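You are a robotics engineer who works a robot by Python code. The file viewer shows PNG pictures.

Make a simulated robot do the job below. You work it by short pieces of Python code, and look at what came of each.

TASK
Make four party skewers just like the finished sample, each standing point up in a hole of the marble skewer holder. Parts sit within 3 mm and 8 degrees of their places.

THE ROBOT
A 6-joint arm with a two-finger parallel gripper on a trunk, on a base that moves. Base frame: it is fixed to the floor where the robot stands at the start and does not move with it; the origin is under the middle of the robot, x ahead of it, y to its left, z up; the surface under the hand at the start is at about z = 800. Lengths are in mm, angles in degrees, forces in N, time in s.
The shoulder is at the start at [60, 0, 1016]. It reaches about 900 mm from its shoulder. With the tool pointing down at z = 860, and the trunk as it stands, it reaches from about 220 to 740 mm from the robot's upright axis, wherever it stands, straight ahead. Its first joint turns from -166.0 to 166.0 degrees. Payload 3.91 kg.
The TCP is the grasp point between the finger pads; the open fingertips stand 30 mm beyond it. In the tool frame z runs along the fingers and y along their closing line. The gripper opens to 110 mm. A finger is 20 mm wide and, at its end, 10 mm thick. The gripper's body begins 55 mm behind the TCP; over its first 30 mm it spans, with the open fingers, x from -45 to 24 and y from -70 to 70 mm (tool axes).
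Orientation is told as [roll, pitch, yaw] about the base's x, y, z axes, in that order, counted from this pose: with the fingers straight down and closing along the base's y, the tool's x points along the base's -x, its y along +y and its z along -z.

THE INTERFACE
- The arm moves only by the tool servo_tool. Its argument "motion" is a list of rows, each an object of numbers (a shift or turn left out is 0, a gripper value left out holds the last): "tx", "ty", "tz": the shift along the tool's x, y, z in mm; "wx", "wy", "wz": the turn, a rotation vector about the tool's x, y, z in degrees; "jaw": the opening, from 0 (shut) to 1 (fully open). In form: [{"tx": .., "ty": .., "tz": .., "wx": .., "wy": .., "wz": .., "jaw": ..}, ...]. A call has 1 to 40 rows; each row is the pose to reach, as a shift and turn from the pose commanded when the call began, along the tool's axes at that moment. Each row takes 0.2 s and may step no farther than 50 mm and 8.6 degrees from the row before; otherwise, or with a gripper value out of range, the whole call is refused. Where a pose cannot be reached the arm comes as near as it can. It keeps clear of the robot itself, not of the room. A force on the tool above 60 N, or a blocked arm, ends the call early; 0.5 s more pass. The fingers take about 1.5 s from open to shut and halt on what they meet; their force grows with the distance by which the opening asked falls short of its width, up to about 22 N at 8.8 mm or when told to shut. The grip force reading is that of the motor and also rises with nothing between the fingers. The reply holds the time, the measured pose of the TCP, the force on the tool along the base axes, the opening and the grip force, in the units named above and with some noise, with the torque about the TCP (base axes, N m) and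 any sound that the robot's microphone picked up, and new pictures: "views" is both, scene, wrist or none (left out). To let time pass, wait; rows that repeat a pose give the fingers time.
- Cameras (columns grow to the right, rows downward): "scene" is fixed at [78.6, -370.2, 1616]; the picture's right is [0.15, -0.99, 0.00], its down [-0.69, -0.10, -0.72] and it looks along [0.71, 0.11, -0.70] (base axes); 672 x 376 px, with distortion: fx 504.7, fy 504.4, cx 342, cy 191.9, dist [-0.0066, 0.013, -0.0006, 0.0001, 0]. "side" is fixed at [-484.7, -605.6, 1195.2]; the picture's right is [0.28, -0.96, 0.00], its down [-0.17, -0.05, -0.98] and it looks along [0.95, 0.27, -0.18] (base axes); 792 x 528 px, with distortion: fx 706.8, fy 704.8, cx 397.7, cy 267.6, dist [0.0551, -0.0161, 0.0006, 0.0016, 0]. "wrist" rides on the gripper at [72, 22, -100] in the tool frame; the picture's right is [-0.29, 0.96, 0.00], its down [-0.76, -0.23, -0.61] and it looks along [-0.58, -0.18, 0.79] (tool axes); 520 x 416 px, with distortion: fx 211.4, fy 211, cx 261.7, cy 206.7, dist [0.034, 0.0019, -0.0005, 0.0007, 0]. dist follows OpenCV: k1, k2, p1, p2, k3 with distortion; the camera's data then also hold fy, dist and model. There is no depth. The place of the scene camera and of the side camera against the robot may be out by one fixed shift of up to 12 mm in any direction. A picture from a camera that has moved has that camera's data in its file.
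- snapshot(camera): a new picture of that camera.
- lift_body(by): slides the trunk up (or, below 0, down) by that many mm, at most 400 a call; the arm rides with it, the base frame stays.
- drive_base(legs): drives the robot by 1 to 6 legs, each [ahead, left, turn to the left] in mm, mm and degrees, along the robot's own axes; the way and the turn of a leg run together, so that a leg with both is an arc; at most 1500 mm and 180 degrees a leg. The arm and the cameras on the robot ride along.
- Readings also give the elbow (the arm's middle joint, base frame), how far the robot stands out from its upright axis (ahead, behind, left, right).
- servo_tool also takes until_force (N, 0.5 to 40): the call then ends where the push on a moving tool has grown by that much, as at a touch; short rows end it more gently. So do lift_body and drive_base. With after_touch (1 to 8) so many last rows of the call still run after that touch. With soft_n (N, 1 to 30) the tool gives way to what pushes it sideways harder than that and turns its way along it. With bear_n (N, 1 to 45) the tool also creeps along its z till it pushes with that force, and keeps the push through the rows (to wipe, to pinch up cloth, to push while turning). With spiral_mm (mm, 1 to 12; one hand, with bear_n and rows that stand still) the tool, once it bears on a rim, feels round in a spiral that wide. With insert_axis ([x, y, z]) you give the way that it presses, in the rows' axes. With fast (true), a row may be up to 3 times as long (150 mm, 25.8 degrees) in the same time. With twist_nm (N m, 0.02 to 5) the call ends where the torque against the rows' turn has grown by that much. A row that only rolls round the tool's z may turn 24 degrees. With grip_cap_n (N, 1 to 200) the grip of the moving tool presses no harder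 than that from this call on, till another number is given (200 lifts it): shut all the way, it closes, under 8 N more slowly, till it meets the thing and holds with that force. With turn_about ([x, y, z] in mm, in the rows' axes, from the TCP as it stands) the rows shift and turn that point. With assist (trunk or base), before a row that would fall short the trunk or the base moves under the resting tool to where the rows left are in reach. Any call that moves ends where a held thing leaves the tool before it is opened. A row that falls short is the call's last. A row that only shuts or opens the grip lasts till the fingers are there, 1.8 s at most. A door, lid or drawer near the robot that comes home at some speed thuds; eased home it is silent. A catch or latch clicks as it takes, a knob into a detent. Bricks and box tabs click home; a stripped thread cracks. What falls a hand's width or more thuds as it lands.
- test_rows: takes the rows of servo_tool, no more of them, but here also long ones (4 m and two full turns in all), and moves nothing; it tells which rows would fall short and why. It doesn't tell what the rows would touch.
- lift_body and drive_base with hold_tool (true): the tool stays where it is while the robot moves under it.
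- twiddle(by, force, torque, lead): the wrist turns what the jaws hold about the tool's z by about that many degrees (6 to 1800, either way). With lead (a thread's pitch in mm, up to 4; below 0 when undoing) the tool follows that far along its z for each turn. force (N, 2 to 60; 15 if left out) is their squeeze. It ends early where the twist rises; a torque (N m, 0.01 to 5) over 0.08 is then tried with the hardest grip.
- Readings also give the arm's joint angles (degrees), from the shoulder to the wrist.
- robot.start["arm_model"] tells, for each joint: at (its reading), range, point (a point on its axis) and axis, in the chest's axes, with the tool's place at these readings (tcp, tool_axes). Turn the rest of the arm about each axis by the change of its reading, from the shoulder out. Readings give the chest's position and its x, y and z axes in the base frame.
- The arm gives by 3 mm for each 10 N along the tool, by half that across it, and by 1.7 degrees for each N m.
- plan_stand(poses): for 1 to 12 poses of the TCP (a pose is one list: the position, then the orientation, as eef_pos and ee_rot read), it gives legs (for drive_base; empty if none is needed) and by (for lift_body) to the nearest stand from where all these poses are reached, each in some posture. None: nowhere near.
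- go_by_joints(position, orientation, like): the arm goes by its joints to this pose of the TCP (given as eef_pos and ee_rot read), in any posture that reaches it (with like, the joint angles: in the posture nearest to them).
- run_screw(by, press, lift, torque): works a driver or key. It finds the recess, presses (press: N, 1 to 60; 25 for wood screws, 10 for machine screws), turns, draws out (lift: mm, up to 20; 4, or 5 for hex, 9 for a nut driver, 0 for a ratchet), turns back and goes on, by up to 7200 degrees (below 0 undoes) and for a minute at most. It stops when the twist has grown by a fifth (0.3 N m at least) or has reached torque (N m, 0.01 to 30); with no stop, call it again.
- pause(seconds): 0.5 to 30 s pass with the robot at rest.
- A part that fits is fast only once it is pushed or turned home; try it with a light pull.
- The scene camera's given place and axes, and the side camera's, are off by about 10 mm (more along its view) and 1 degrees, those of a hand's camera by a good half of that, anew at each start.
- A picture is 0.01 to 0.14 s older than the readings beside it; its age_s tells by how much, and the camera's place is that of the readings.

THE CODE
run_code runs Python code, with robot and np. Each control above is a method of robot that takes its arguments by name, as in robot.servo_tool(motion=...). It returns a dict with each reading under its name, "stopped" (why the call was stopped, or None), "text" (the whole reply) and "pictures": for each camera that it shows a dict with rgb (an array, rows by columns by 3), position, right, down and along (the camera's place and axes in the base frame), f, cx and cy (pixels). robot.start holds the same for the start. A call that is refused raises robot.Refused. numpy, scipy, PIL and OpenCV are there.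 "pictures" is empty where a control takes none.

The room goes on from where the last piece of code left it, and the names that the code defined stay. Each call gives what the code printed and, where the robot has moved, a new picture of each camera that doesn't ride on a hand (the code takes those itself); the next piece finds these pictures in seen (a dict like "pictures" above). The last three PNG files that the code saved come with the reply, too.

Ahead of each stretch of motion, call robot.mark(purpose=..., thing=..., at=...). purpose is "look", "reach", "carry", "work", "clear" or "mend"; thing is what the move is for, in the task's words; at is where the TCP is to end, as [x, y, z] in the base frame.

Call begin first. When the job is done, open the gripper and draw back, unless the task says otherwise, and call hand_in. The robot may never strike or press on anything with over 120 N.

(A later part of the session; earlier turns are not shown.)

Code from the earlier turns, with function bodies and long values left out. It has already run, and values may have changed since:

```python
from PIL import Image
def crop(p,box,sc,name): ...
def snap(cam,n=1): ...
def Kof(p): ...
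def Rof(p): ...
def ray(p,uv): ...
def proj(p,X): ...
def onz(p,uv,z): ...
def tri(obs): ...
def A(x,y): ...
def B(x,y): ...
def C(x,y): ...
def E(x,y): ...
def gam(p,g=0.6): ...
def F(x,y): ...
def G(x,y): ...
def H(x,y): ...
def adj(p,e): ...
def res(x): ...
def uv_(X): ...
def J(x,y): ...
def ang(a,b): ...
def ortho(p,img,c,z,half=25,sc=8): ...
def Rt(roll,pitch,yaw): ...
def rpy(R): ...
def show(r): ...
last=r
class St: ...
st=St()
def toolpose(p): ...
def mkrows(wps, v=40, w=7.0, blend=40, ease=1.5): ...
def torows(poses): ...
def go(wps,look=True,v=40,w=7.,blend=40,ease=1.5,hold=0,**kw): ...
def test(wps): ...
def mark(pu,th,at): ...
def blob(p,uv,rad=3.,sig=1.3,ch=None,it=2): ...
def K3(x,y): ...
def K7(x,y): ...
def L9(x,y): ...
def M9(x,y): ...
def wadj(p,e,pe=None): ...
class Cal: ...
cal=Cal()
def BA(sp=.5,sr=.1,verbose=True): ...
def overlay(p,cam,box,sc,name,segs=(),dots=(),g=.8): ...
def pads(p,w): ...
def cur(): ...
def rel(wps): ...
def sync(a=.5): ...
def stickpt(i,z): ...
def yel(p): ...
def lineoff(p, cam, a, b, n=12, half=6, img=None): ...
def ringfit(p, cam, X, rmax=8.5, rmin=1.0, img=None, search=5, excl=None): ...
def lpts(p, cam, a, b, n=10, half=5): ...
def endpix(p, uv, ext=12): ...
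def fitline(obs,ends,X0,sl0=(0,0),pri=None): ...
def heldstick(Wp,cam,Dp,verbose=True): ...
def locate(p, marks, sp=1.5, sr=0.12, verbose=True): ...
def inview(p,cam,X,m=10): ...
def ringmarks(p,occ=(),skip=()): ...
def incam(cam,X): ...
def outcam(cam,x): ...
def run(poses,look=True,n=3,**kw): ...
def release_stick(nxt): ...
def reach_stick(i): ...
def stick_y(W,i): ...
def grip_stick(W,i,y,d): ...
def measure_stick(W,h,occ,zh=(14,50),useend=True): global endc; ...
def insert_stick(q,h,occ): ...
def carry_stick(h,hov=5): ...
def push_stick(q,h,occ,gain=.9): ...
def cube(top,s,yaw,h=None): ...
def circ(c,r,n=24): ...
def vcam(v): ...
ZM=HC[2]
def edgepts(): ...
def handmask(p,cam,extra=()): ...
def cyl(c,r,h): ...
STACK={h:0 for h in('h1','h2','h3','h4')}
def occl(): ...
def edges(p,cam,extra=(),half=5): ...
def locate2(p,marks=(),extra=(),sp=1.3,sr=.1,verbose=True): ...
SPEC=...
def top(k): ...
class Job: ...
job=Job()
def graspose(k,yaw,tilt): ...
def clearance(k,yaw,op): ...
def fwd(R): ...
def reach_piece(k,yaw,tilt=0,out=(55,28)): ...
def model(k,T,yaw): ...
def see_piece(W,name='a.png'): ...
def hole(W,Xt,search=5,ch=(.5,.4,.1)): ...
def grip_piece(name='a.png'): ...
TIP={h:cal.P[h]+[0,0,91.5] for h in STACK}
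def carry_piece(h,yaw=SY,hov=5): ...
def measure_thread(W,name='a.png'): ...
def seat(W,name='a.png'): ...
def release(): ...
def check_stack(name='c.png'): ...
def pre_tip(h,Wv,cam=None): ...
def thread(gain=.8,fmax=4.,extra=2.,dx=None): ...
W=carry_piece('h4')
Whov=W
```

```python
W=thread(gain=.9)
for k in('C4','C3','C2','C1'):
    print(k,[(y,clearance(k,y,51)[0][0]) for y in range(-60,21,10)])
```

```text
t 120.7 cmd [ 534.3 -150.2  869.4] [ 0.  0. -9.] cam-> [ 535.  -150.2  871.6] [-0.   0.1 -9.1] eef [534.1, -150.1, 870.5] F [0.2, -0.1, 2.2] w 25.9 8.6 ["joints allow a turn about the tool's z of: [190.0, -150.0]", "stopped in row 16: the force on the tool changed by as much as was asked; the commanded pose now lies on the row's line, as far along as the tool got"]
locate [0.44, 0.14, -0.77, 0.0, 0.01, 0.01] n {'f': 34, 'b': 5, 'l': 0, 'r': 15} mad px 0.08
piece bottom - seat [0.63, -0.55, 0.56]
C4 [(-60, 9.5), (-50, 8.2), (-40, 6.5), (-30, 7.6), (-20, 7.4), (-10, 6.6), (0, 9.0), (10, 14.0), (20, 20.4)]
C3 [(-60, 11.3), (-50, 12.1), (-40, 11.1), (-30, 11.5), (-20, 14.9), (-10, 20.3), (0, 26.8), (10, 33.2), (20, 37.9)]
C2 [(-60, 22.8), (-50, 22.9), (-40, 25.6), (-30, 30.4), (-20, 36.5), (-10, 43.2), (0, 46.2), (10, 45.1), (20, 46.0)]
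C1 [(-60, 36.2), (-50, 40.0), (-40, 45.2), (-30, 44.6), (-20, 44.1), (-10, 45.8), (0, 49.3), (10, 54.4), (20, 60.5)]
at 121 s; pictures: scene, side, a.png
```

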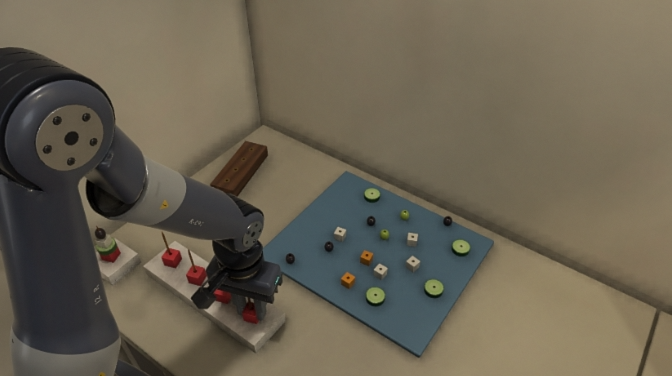

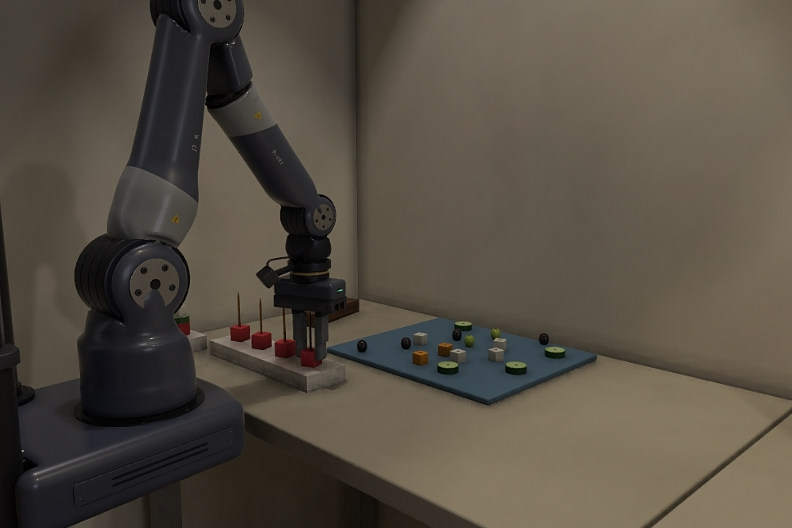

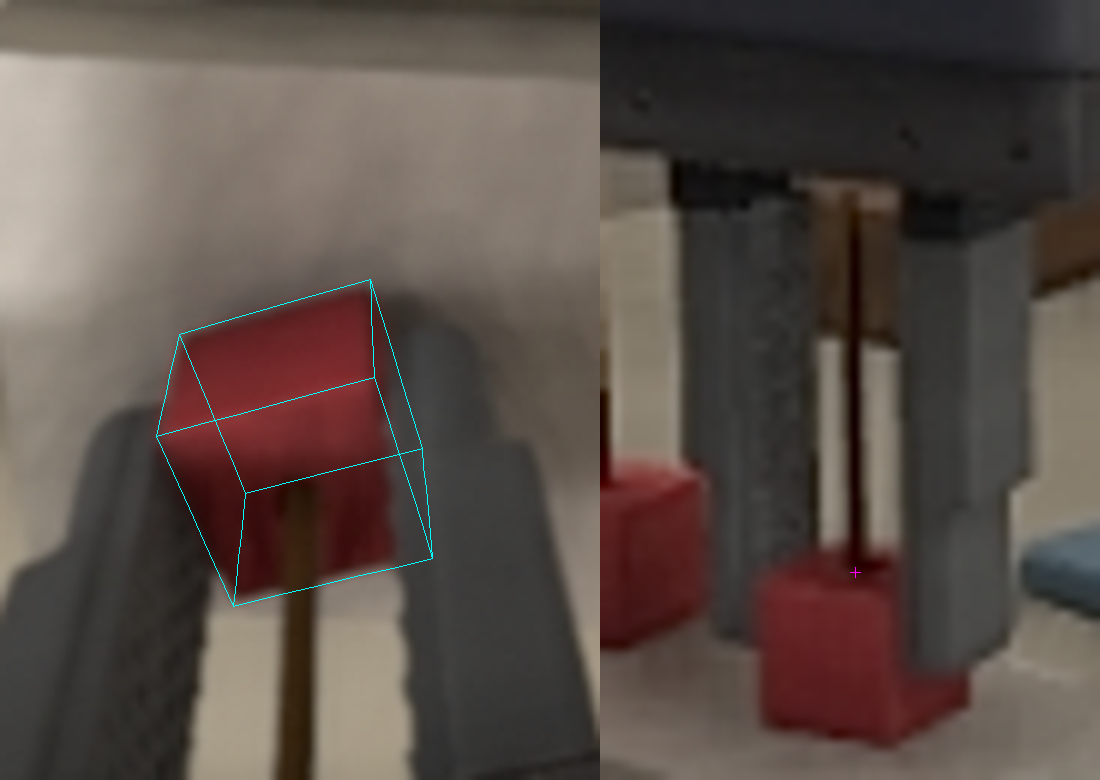

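```python
def reach_piece(k,yaw,tilt=0,out=(58,22),high=1.2):
    s=SPEC[k[0]];g,R=graspose(k,yaw,tilt);op=s['w']+15;p0=st.p.copy();sync(.25)
    job.k,job.yaw,job.tilt,job.op=k,yaw,tilt,op;print('clearance',clearance(k,yaw,op))
    mark('reach',s['name'],g)
    hi=g+[0,0,866-(g+R@[0,0,30])[2]]
    return go([(p0+fwd(st.R)*out[0]+[0,0,out[1]],None,None),(hi,R,op/110),(g+[0,0,8+high],R,None),(g+[0,0,high],R,None)],v=[22,42,16,6],blend=[18,22,0])
release();W=reach_piece('C4',10,out=(55,28));see_piece(W,'b.png');check_stack()
```

```text
t 121.2 cmd [ 534.3 -150.2  872.1] [ 0.  0. -9.] cam-> [ 534.6 -152.3  870.4] [ 0.   0.  -9.2] eef [534.0, -149.8, 870.6] F [0.8, 0.2, -0.2] w 40.9 0.0 ['mean force: [0.15, -0.02, 0.19]', "joints allow a turn about the tool's z of: [190.0, -150.0]"]
clearance [(14.0, 'Y2'), (30.0, 'W4')]
t 124.9 cmd [ 613.3 -363.   845.9] [ 0.  0. 10.] cam-> [ 615.5 -361.5  845. ] [-0.  -0.1 10. ] eef [614.5, -359.4, 846.1] F [0.1, 0.0, -0.1] w 51.0 0.1 ["joints allow a turn about the tool's z of: [220.0, -110.0]"]
hole score 4.29 map diff [0.5 0.2 0. ] off tool [ 1.9 -1.   0.3]
at 125 s; pictures: scene, side, b.png, c.png
```

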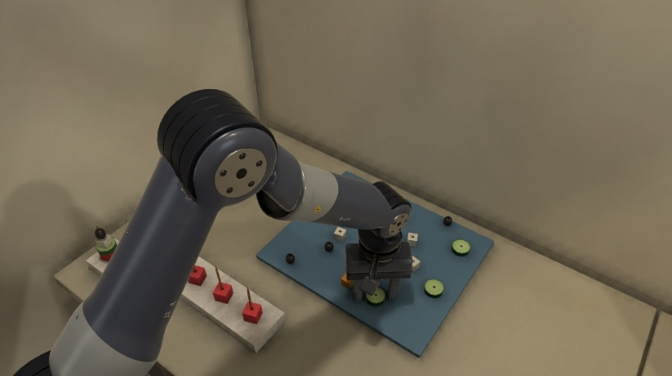

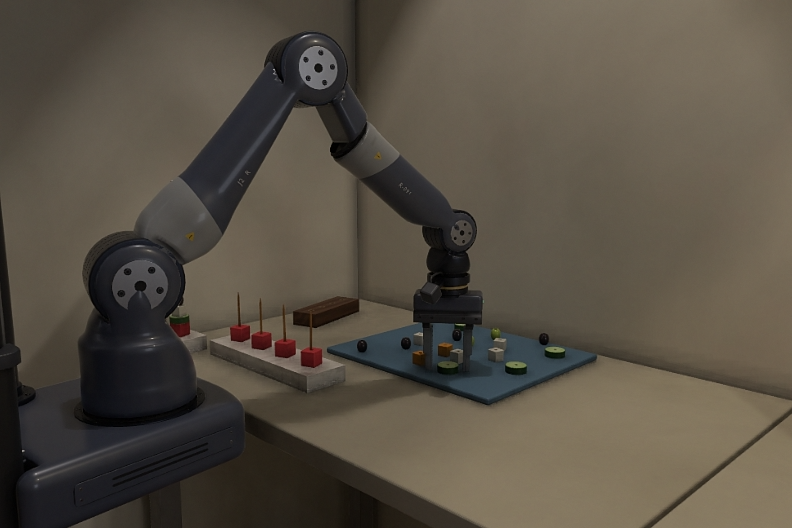

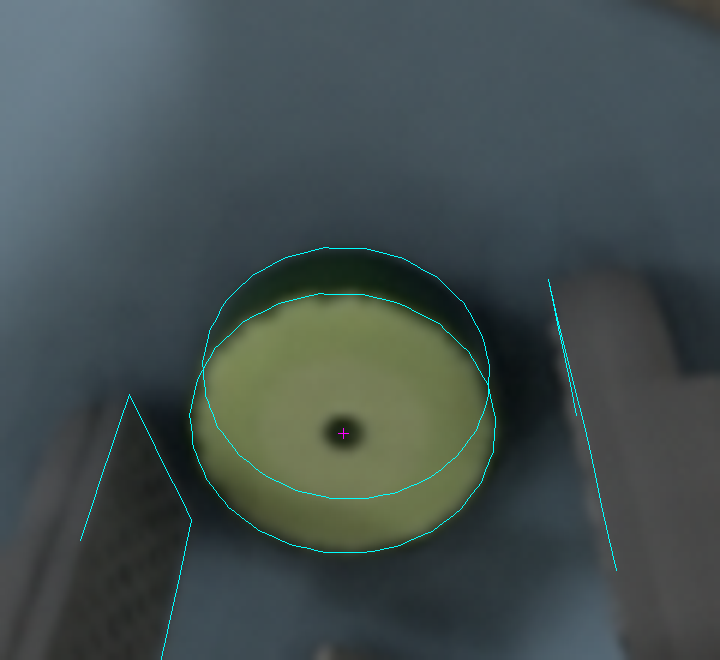

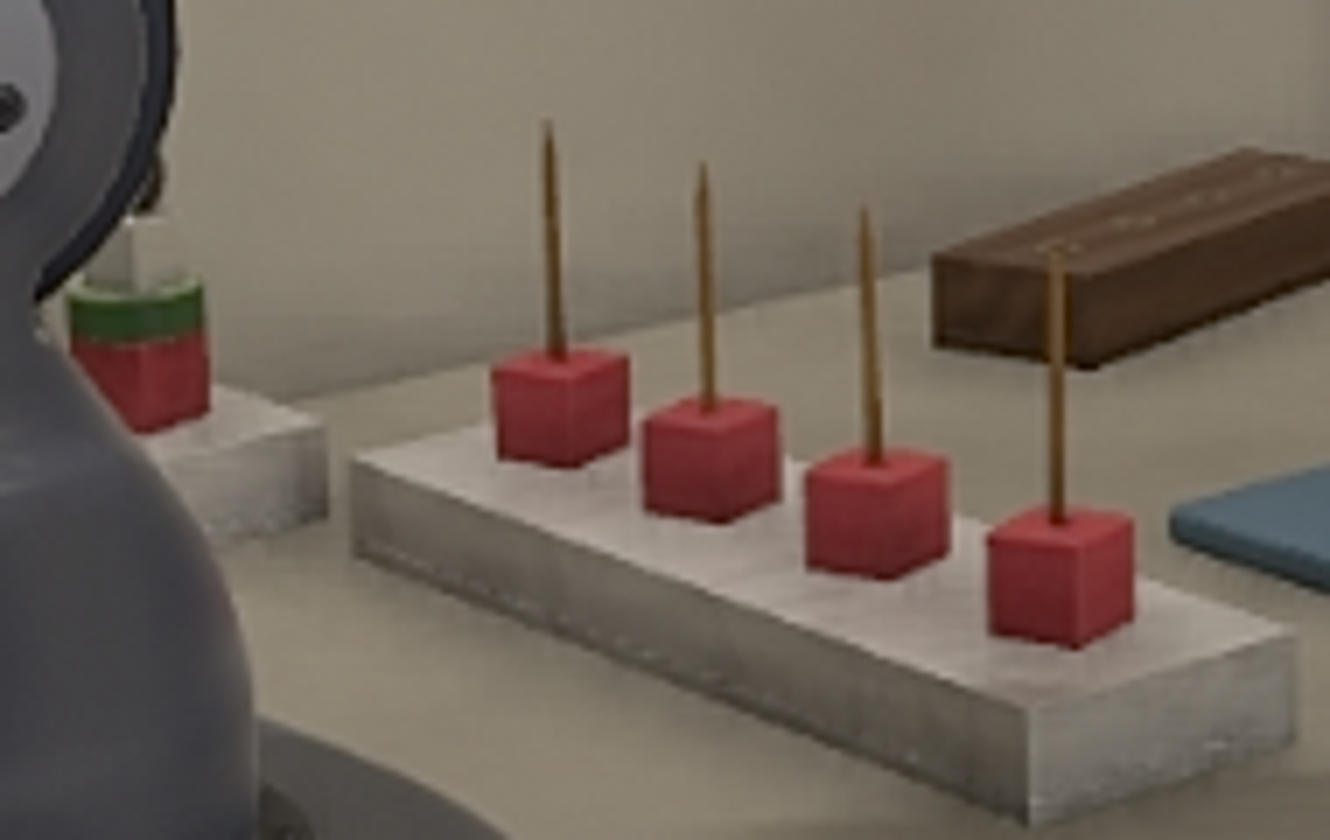

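```python
def inl(uv,off,th=.3):
    n=len(off);best=None
    for i in range(n):
        for j in range(i+2,n):
            sl=(off[j]-off[i])/(j-i)
            if abs(sl)>.5: continue
            m=np.abs(off-(off[i]+sl*(np.arange(n)-i)))<th
            if best is None or m.sum()>best.sum(): best=m
    return uv[best] if best is not None and best.sum()>=5 else None
def sticky(p):
    f=p['f32']+3;c=f/f.sum(2,keepdims=True)
    return np.minimum((c[...,1]-c[...,2])*1.3,(c[...,0]-c[...,2])*.7)
def stick_obs(h,W=None,cam=None,zv=80,zlo=None,scene=True):
    b=cal.P[h];sl=(TIP[h]-b)/91.5;z0=STACK[h];obs=[];Dp=snap('side',8);Sp=snap('scene',8) if scene else None
    segs=[(Dp,cal.D,z0+7,83 if h!='h4' or z0>40 else 61,.2)]
    if scene: segs.append((Sp,cal.S,z0+24,78,.5))
    if W is not None: segs.insert(0,(W,cam,zlo or z0+8,min(zv,83),.25))
    for p,cm,za,zb,sg in segs:
        if zb-za<6: continue
        img=sticky(p) if p is W else -p['f32'][...,2]
        if h=='h4' and p is Dp and z0>40: img=p['f32'][...,0]-p['f32'][...,2]
        uv,off=lineoff(p,cm,b+sl*za,b+sl*zb,10,8 if p is W else 4,img=img);uv=inl(uv,off);print('W' if p is W else 'D' if p is Dp else 'S',int(za),int(zb),off.round(1).tolist(),None if uv is None else len(uv))
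        if uv is not None: obs.append((cm,uv,sg))
    q,f=fitline(obs,[],b,pri=lambda q:np.r_[(q[:2]-b[:2])/.12,(q[2]-b[2])*10,q[3:]/.025]);TIP[h]=q[:3]+91.5*np.r_[q[3:],1]
    print('tip-hole',(TIP[h]-b).round(2).tolist(),'res',np.abs(f[:-5]).max().round(1) if obs else None);return q,Dp,Sp
def pre_tip(h,Wv=None):
    if Wv is None: return stick_obs(h,scene=False)[0]
    cam=locate2(Wv,verbose=False);b=cal.P[h];sl=(TIP[h]-b)/91.5;m=handmask(Wv,cam)
    zs=[z for z in np.arange(STACK[h]+10,83,2.) if (lambda u:12<u[0]<508 and 12<u[1]<400 and not m[int(u[1]),int(u[0])])(proj(cam,b+sl*z))]
    return (stick_obs(h,Wv,cam,zs[-1],zs[0],False) if len(zs)>4 else stick_obs(h,scene=False))[0]
def measure_thread(W,name='a.png'):
    k,h=job.k,job.h;s=SPEC[k[0]];tp,R=toolpose(W);c0=wadj(W,cal.w)
    if k[0]!='O':
        Y,uv,dia=hole(W,job.top,2.5);t2=R.T@(Y-tp);print('hole moved',(t2-job.top).round(2).tolist(),'dia',round(dia,1))
    else: Y=olive_top(W,job.top)
    body=cyl(Y-[0,0,s['H']],s['w']*(.72 if k[0] in'RW' else .52),s['H'])
    cam=locate2(W,extra=[body]);T=outcam(cam,incam(c0,Y));up=Rof(cam).T@Rof(c0)@R@job.up;Bm=T-up*s['H']
    d=Bm-cam['position'];rr=s['w']*(.56 if k[0] in'RW' else .5 if k[0]=='C' else .35);zv=Bm[2]-ZM-(rr+2)*abs(d[2])/(np.hypot(d[0],d[1])-rr)
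    q,Dp,Sp=stick_obs(h,W,cam,zv);b=cal.P[h]
    job.B=Bm;job.camB=incam(cam,Bm);job.err=Bm-TIP[h]
    print('piece bottom-tip',job.err.round(2).tolist(),'lean',np.degrees(up[:2]).round(2).tolist())
    mod=model(k,T,job.pyaw);ln=[(q[:3]+(TIP[h]-q[:3])*s['base']/91.5,TIP[h])]
    ims=[overlay(W,cam,(205,90,305,220),6,None,mod+ln,[T])]
    for p,cm in((Dp,cal.D),(Sp,cal.S)):
        u=proj(cm,b+[0,0,65]).round().astype(int);ims.append(overlay(p,cm,(u[0]-20,u[1]-39,u[0]+20,u[1]+39),10,None,mod+ln,[],g=.7))
    Image.fromarray(np.hstack([np.array(i) for i in ims])).save(name)
pre_tip('h4')
grip_piece('b.png');W=carry_piece('h4');measure_thread(W);Whov=W
```

```text
D 32 61 [1.0, 1.0, 1.1, 1.2, 1.3, 1.4, 1.5, 1.6, 1.7, 1.7] 10
tip-hole [0.68, -2.0, 91.5] res 0.1
t 126.4 cmd [ 611.6 -364.2  845.5] [ 0.  0. 10.] cam-> [ 613.7 -363.6  846.1] [ 0.2  0.1 10.1] eef [612.6, -361.0, 845.7] F [-0.5, 0.6, 0.1] w 34.2 8.5 ["joints allow a turn about the tool's z of: [220.0, -110.0]"]
held top (tool) [-0.05, -0.15, 22.89] hole dia 4.4
t 130.2 cmd [ 536.3 -151.2  958.6] [ 0.  0. -9.] cam-> [ 536.5 -150.8  956. ] [-0.   0.1 -8.7] eef [535.2, -149.4, 957.1] F [-0.7, 0.0, -0.4] w 34.0 8.1 ["joints allow a turn about the tool's z of: [190.0, -150.0]"]
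hole moved [-0.11, 0.09, -0.0] dia 4.2
locate [0.82, 0.58, 0.73, 0.04, -0.02, 0.02] n {'f': 47, 'b': 19, 'l': 8, 'r': 20} mad px 0.07
W 33 50 [-0.2, -0.2, -0.3, -0.3, -0.3, -0.3, -0.3, -0.3, -0.3, -0.3] 10
D 32 61 [0.0, 0.0, 0.0, 0.0, 0.0, -0.0, 0.0, 0.0, -0.0, -0.0] 10
S 49 78 [-0.3, -0.1, -0.1, -0.1, -0.1, -0.1, -0.1, -0.1, -0.3, -4.0] 9
tip-hole [1.22, -1.68, 91.5] res 0.5
piece bottom-tip [0.58, 0.84, 3.06] lean [-0.01, 0.17]
at 130 s; pictures: scene, side, b.png, a.png
```

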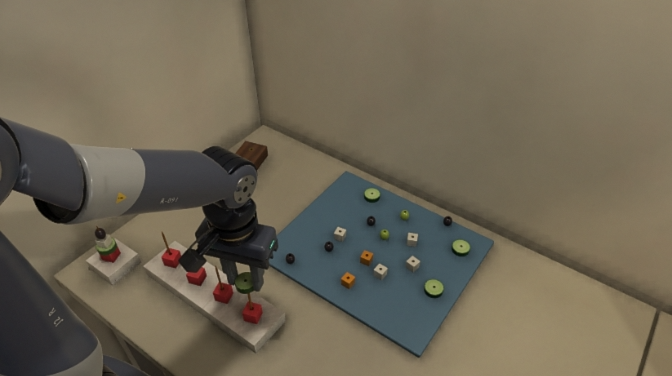

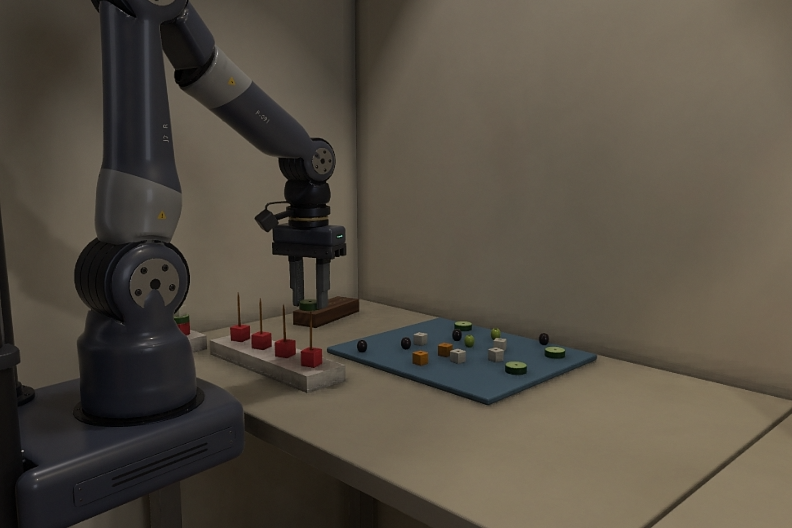

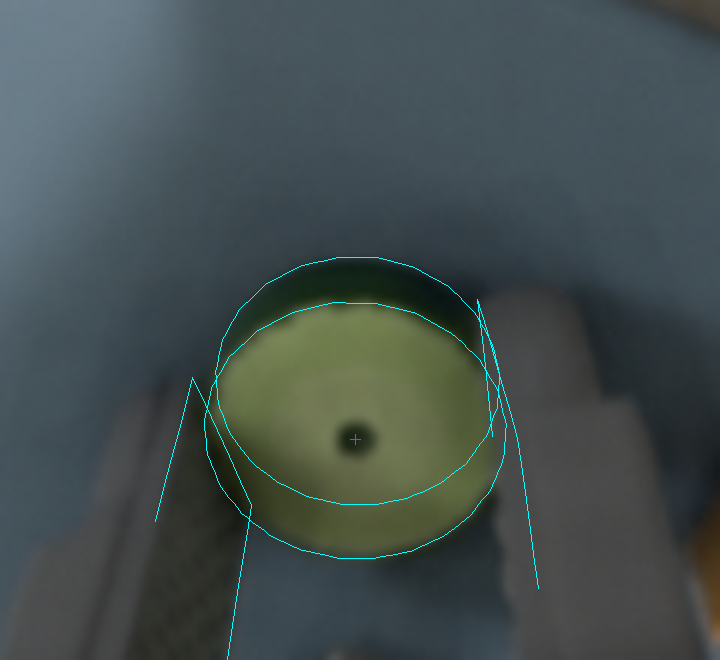

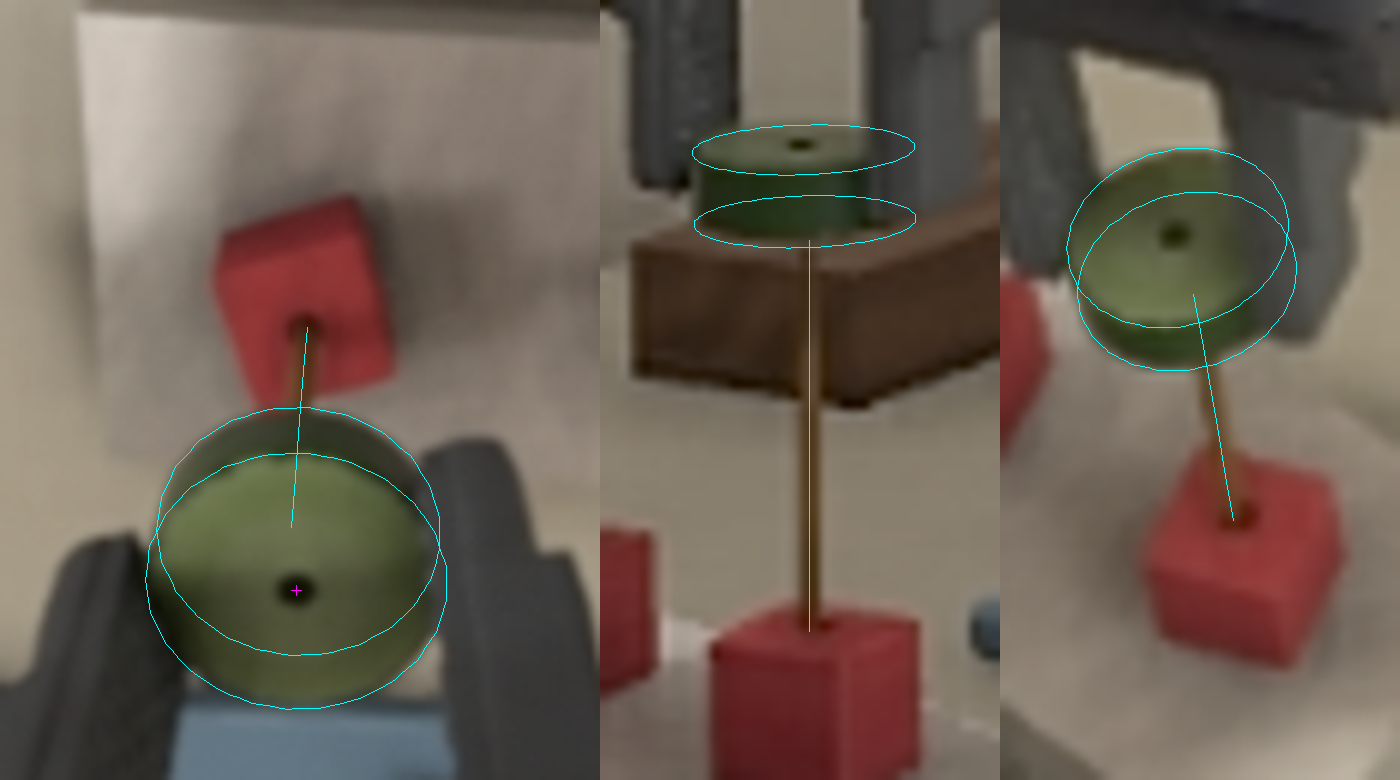

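```python
SPEC['C'].update(w=34.2,H=11.5,hf=3.)
def model(k,T,yaw):
    s=SPEC[k[0]]
    if k[0] in'RW': return cube(T,s['w'],yaw)
    if k[0]=='C': return circ(T,17.1)+circ(T-[0,0,s['H']],17.1)
    return circ(T-[0,0,10.5],9)
W=thread(dx=(-.4,-.85))
```

```text
t 134.4 cmd [ 534.7 -150.4  887.6] [ 0.  0. -9.] cam-> [ 532.4 -150.2  888.2] [-0.  -0.  -8.7] eef [533.1, -148.2, 886.6] F [-1.1, -0.6, 0.7] w 34.0 8.2 ["joints allow a turn about the tool's z of: [190.0, -150.0]", "stopped in row 13: the force on the tool changed by as much as was asked; the commanded pose now lies on the row's line, as far along as the tool got"]
locate [1.92, 0.16, -0.72, -0.01, 0.0, 0.04] n {'f': 37, 'b': 10, 'l': 0, 'r': 16} mad px 0.08
piece bottom - seat [-1.17, -0.76, -0.18]
at 134 s; pictures: scene, side, a.png
```

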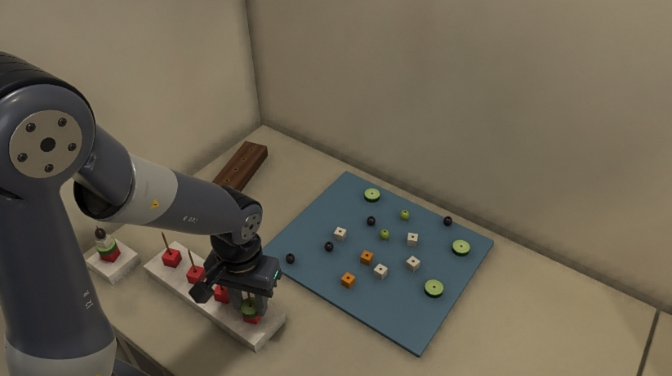

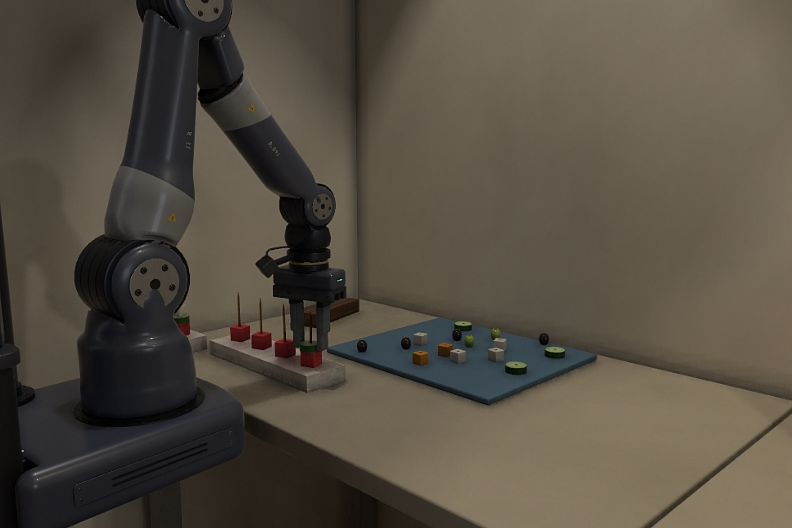

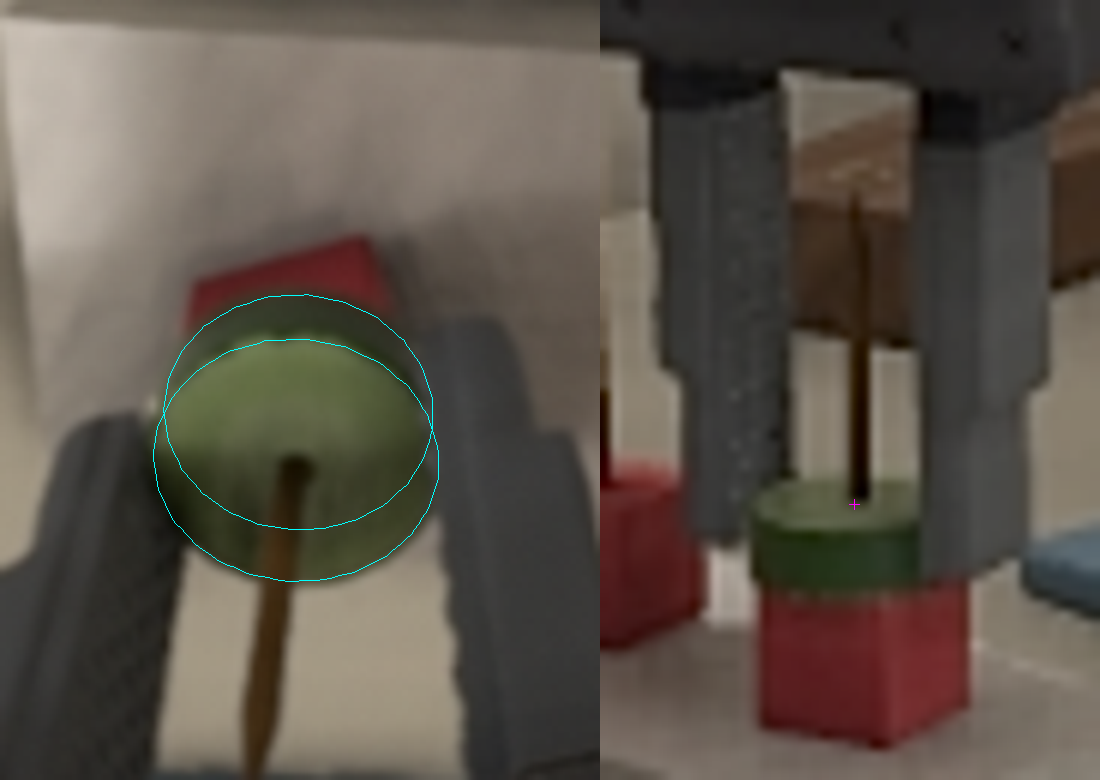

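```python
def fetch(k,yaw,h,tilt=0,out=(58,18),Wv=None):
    global W,Whov
    release();W=reach_piece(k,yaw,tilt,out=out);see_piece(W,'b.png');check_stack()
    if np.abs(job.off).max()>4.5 or last['stopped']: print('LOOK FIRST');return
    pre_tip(h,Wv);grip_piece('b.png')
    if abs(last['gripper_width']-SPEC[k[0]]['w'])>2.5: print('ODD WIDTH');return
    W=carry_piece(h);measure_thread(W);Whov=W
fetch('C3',-9,'h3',Wv=Whov)
```

```text
t 135.0 cmd [ 534.7 -150.4  889.5] [ 0.  0. -9.] cam-> [ 534.7 -150.4  887.2] [-0.2 -0.  -9.2] eef [533.6, -148.0, 886.3] F [-1.1, -0.6, 0.7] w 48.9 0.0 ['mean force: [-0.32, -0.17, 0.84]', "joints allow a turn about the tool's z of: [190.0, -150.0]"]
clearance [(21.2, 'W3'), (53.5, 'W4')]
t 139.4 cmd [ 645.2 -471.7  845.9] [ 0.  0. -9.] cam-> [ 645.8 -471.6  844.7] [ 0.   0.1 -9.2] eef [646.0, -470.9, 844.5] F [-0.1, 0.2, 0.4] w 48.9 0.2 ["joints allow a turn about the tool's z of: [210.0, -130.0]"]
hole score 4.6 map diff [0.3 1.1 0. ] off tool [ 0.5  1.  -0. ]
W 35 81 [-0.7, -1.0, -1.1, -1.4, -1.5, -1.7, -1.9, -2.1, -2.2, -2.2] 10
D 32 83 [-0.1, -0.1, -0.3, -0.3, -0.4, -0.5, -0.6, -0.6, -0.6, -0.7] 10
tip-hole [3.16, 2.48, 91.5] res 0.8
t 140.8 cmd [ 645.3 -470.9  846. ] [ 0.  0. -9.] cam-> [ 645.9 -470.6  846. ] [-0.3 -0.3 -9.1] eef [645.7, -469.5, 845.1] F [0.0, -0.7, 0.9] w 34.2 8.4 ["joints allow a turn about the tool's z of: [210.0, -130.0]"]
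held top (tool) [-0.77, -0.03, 22.75] hole dia 4.7
t 145.3 cmd [571.4 -85.2 958. ] [ 0.  0. -9.] cam-> [571.  -86.5 958.3] [ 0.1 -0.2 -8.8] eef [571.4, -85.1, 958.0] F [-0.3, 0.0, 0.2] w 34.1 10.4 ["joints allow a turn about the tool's z of: [170.0, -160.0]"]
hole moved [0.05, -0.01, -0.0] dia 4.4
locate [0.43, 1.15, -0.08, 0.03, 0.02, 0.12] n {'f': 47, 'b': 18, 'l': 11, 'r': 15} mad px 0.08
W 33 55 [-0.2, -0.1, -0.1, -0.1, -0.2, -0.2, -0.2, -0.2, -0.2, -0.1] 10
D 32 83 [0.1, 0.1, 0.0, 0.0, 0.1, 0.0, 0.0, 0.1, 0.1, 0.0] 10
S 49 78 [0.0, 0.1, 0.0, -0.0, -0.1, -0.1, -0.1, -0.1, -0.2, -0.3] 10
tip-hole [3.58, 2.61, 91.5] res 0.6
piece bottom-tip [-0.42, 0.03, 5.11] lean [0.08, -0.5]
at 145 s; pictures: scene, side, c.png, b.png, a.png
```

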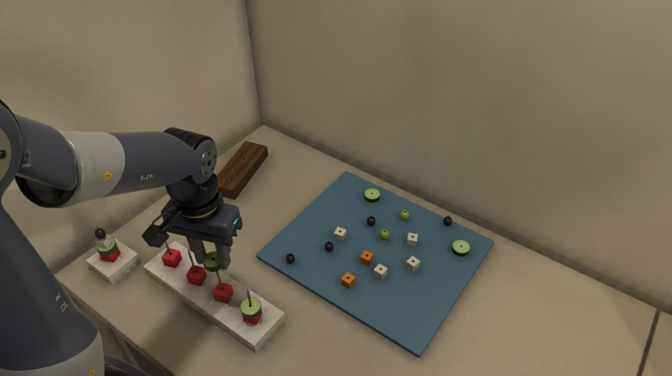

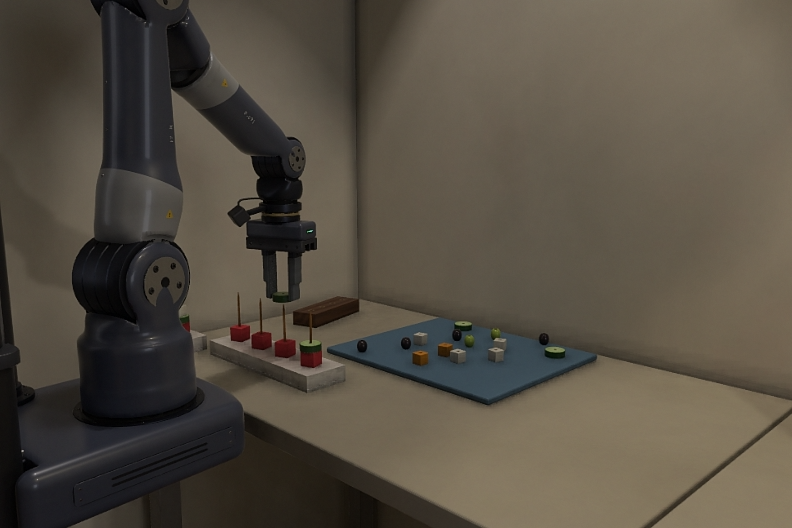

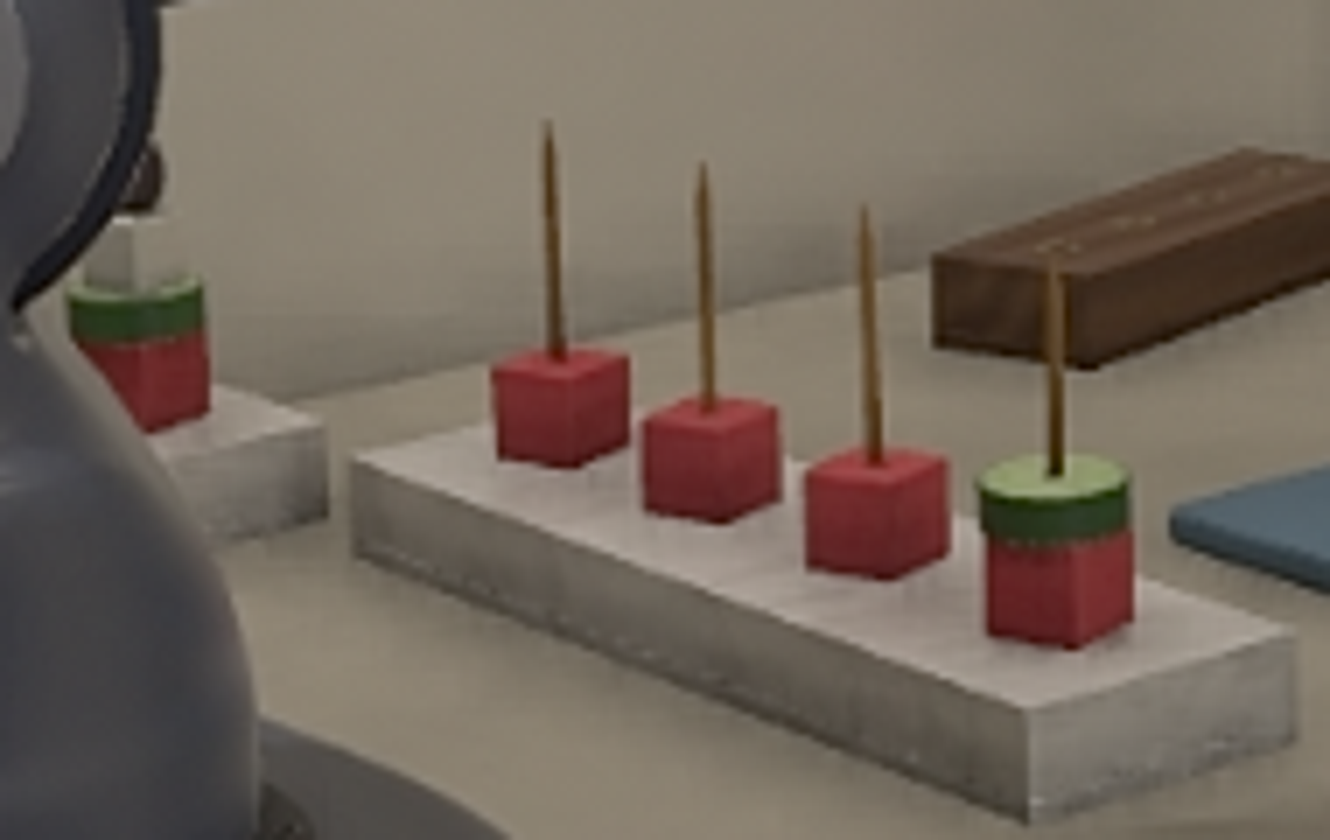

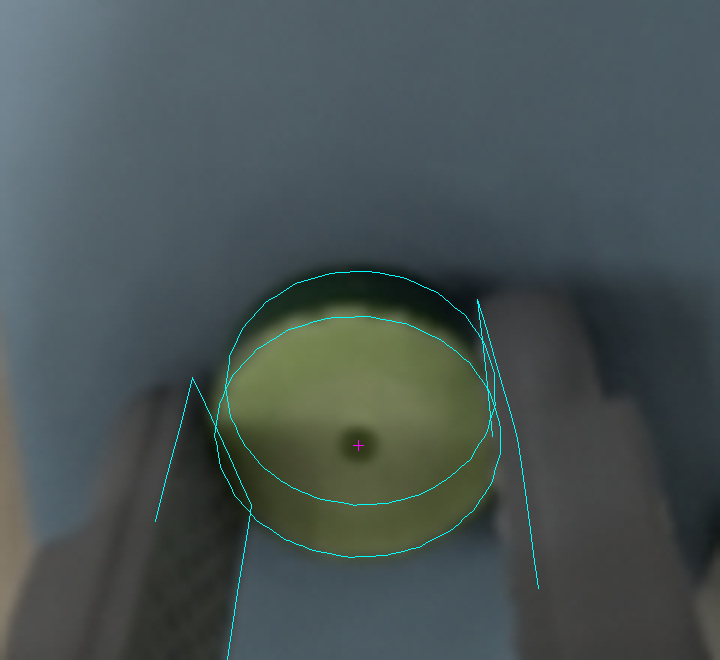

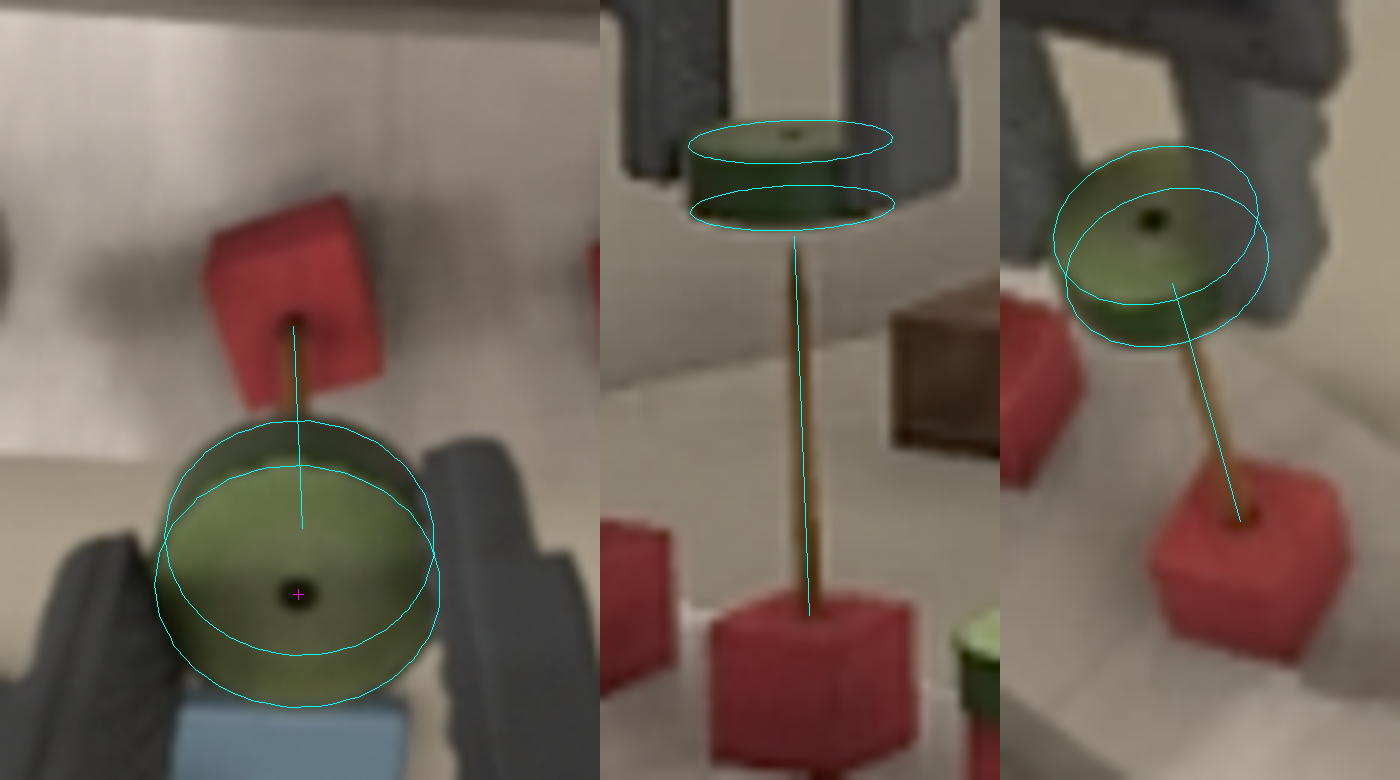

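```python
W=thread(dx=(.45,-.1))
for k,y,t in(('C2',-35,12),('C1',-20,10)):
    g,R=graspose(k,y,t);test([(g+[0,0,55],R),(g-[0,0,2],R)])
```

```text
t 149.5 cmd [568.3 -87.9 884.9] [ 0.  0. -9.] cam-> [567.7 -87.4 888.4] [ 0.2 -0.1 -8.7] eef [568.1, -86.3, 887.3] F [-0.3, -0.8, 1.3] w 34.1 10.3 ["joints allow a turn about the tool's z of: [170.0, -160.0]", "stopped in row 13: the force on the tool changed by as much as was asked; the commanded pose now lies on the row's line, as far along as the tool got"]
locate [0.53, -0.4, -0.87, -0.02, 0.0, 0.06] n {'f': 47, 'b': 8, 'l': 10, 'r': 13} mad px 0.06
piece bottom - seat [0.01, 0.05, 0.51]
every row is in reach
every row is in reach
at 150 s; pictures: scene, side, a.png
```

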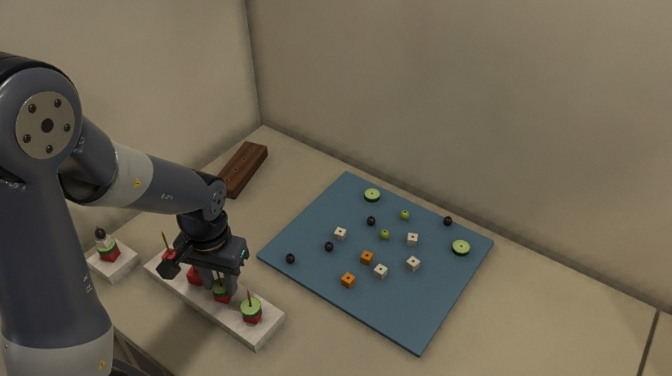

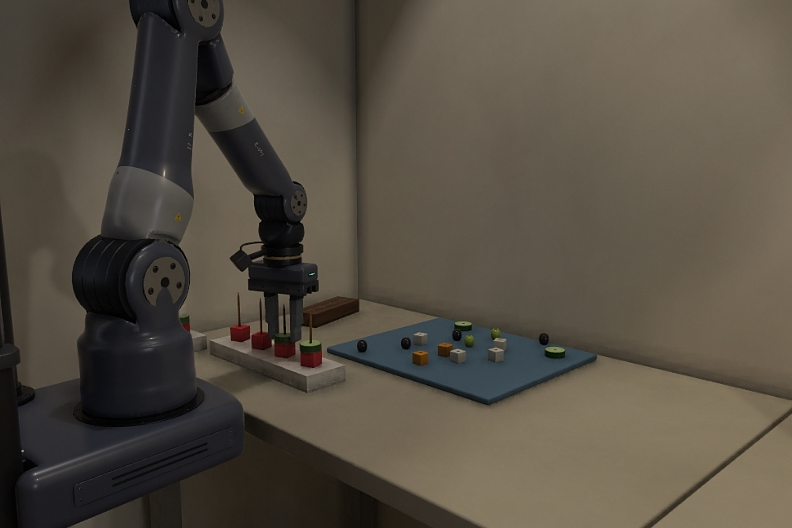

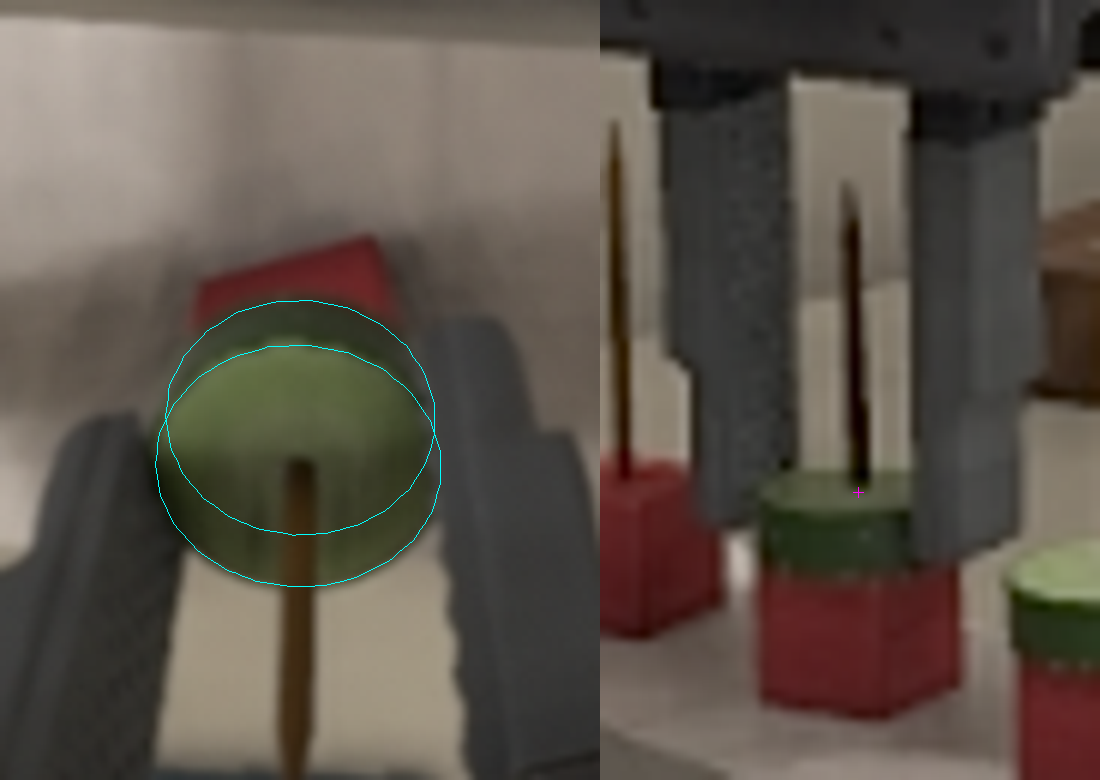

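```python
fetch('C2',-35,'h2',tilt=12,Wv=Whov)
```

```text
t 150.1 cmd [568.3 -87.9 888.3] [ 0.  0. -9.] cam-> [567.8 -87.9 888.8] [ 0.1 -0.1 -8.7] eef [568.2, -86.8, 887.7] F [-0.5, 0.5, 0.9] w 49.5 0.0 ['mean force: [0.16, -0.22, 0.39]', "joints allow a turn about the tool's z of: [170.0, -160.0]"]
clearance [(28.3, 'O4'), (48.8, 'W2')]
t 155.0 cmd [ 749.3 -524.6  847.5] [  0. -12. -35.] cam-> [ 749.3 -524.3  846.9] [ -0.2 -11.8 -34.8] eef [748.7, -524.5, 846.2] F [0.1, 0.4, 0.3] w 49.5 0.0 ["joints allow a turn about the tool's z of: [180.0, -150.0]"]
hole score 4.6 map diff [0.5 0.8 0. ] off tool [-0.1  0.8  0.7]
W 35 81 [1.6, 1.8, 1.7, 2.1, 2.4, 2.7, 2.9, 3.1, 3.7, 3.7] 10
D 32 83 [0.5, 0.7, 0.8, 0.9, 1.0, 1.2, 1.3, 1.4, 1.4, 1.6] 10
tip-hole [0.0, -0.17, 91.5] res 0.6
t 156.6 cmd [ 749.8 -524.1  846.8] [  0. -12. -35.] cam-> [ 749.5 -525.1  846.3] [  0.2 -11.9 -34.9] eef [748.8, -524.0, 846.2] F [0.1, 0.3, 0.0] w 35.4 8.5 ["joints allow a turn about the tool's z of: [180.0, -150.0]"]
held top (tool) [1.02, 0.13, 23.18] hole dia 4.5
t 162.0 cmd [598.5 -25.9 958.2] [  0. -12.  -9.] cam-> [597.3 -23.7 959.8] [  0.1 -12.3  -8.9] eef [598.2, -23.5, 957.7] F [0.2, 0.6, -0.4] w 35.4 8.3 ["joints allow a turn about the tool's z of: [160.0, -180.0]"]
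hole moved [0.02, 0.06, -0.0] dia 4.3
locate [0.76, -0.1, -0.89, 0.01, -0.0, 0.02] n {'f': 47, 'b': 22, 'l': 23, 'r': 11} mad px 0.05
W 33 70 [0.3, 0.3, 0.3, 0.4, 0.2, 0.2, 0.2, 0.2, 0.2, 0.2] 10
D 32 83 [-0.1, -0.1, -0.1, 0.0, -0.0, 0.0, 0.0, 0.0, -0.0, 0.1] 10
S 49 78 [-0.2, -0.2, -0.2, -0.3, -0.3, -0.2, -0.2, -0.2, -0.2, -0.2] 10
tip-hole [-0.42, -0.31, 91.5] res 0.6
piece bottom-tip [0.22, 2.38, 5.76] lean [-0.39, 0.16]
at 162 s; pictures: scene, side, c.png, b.png, a.png
```

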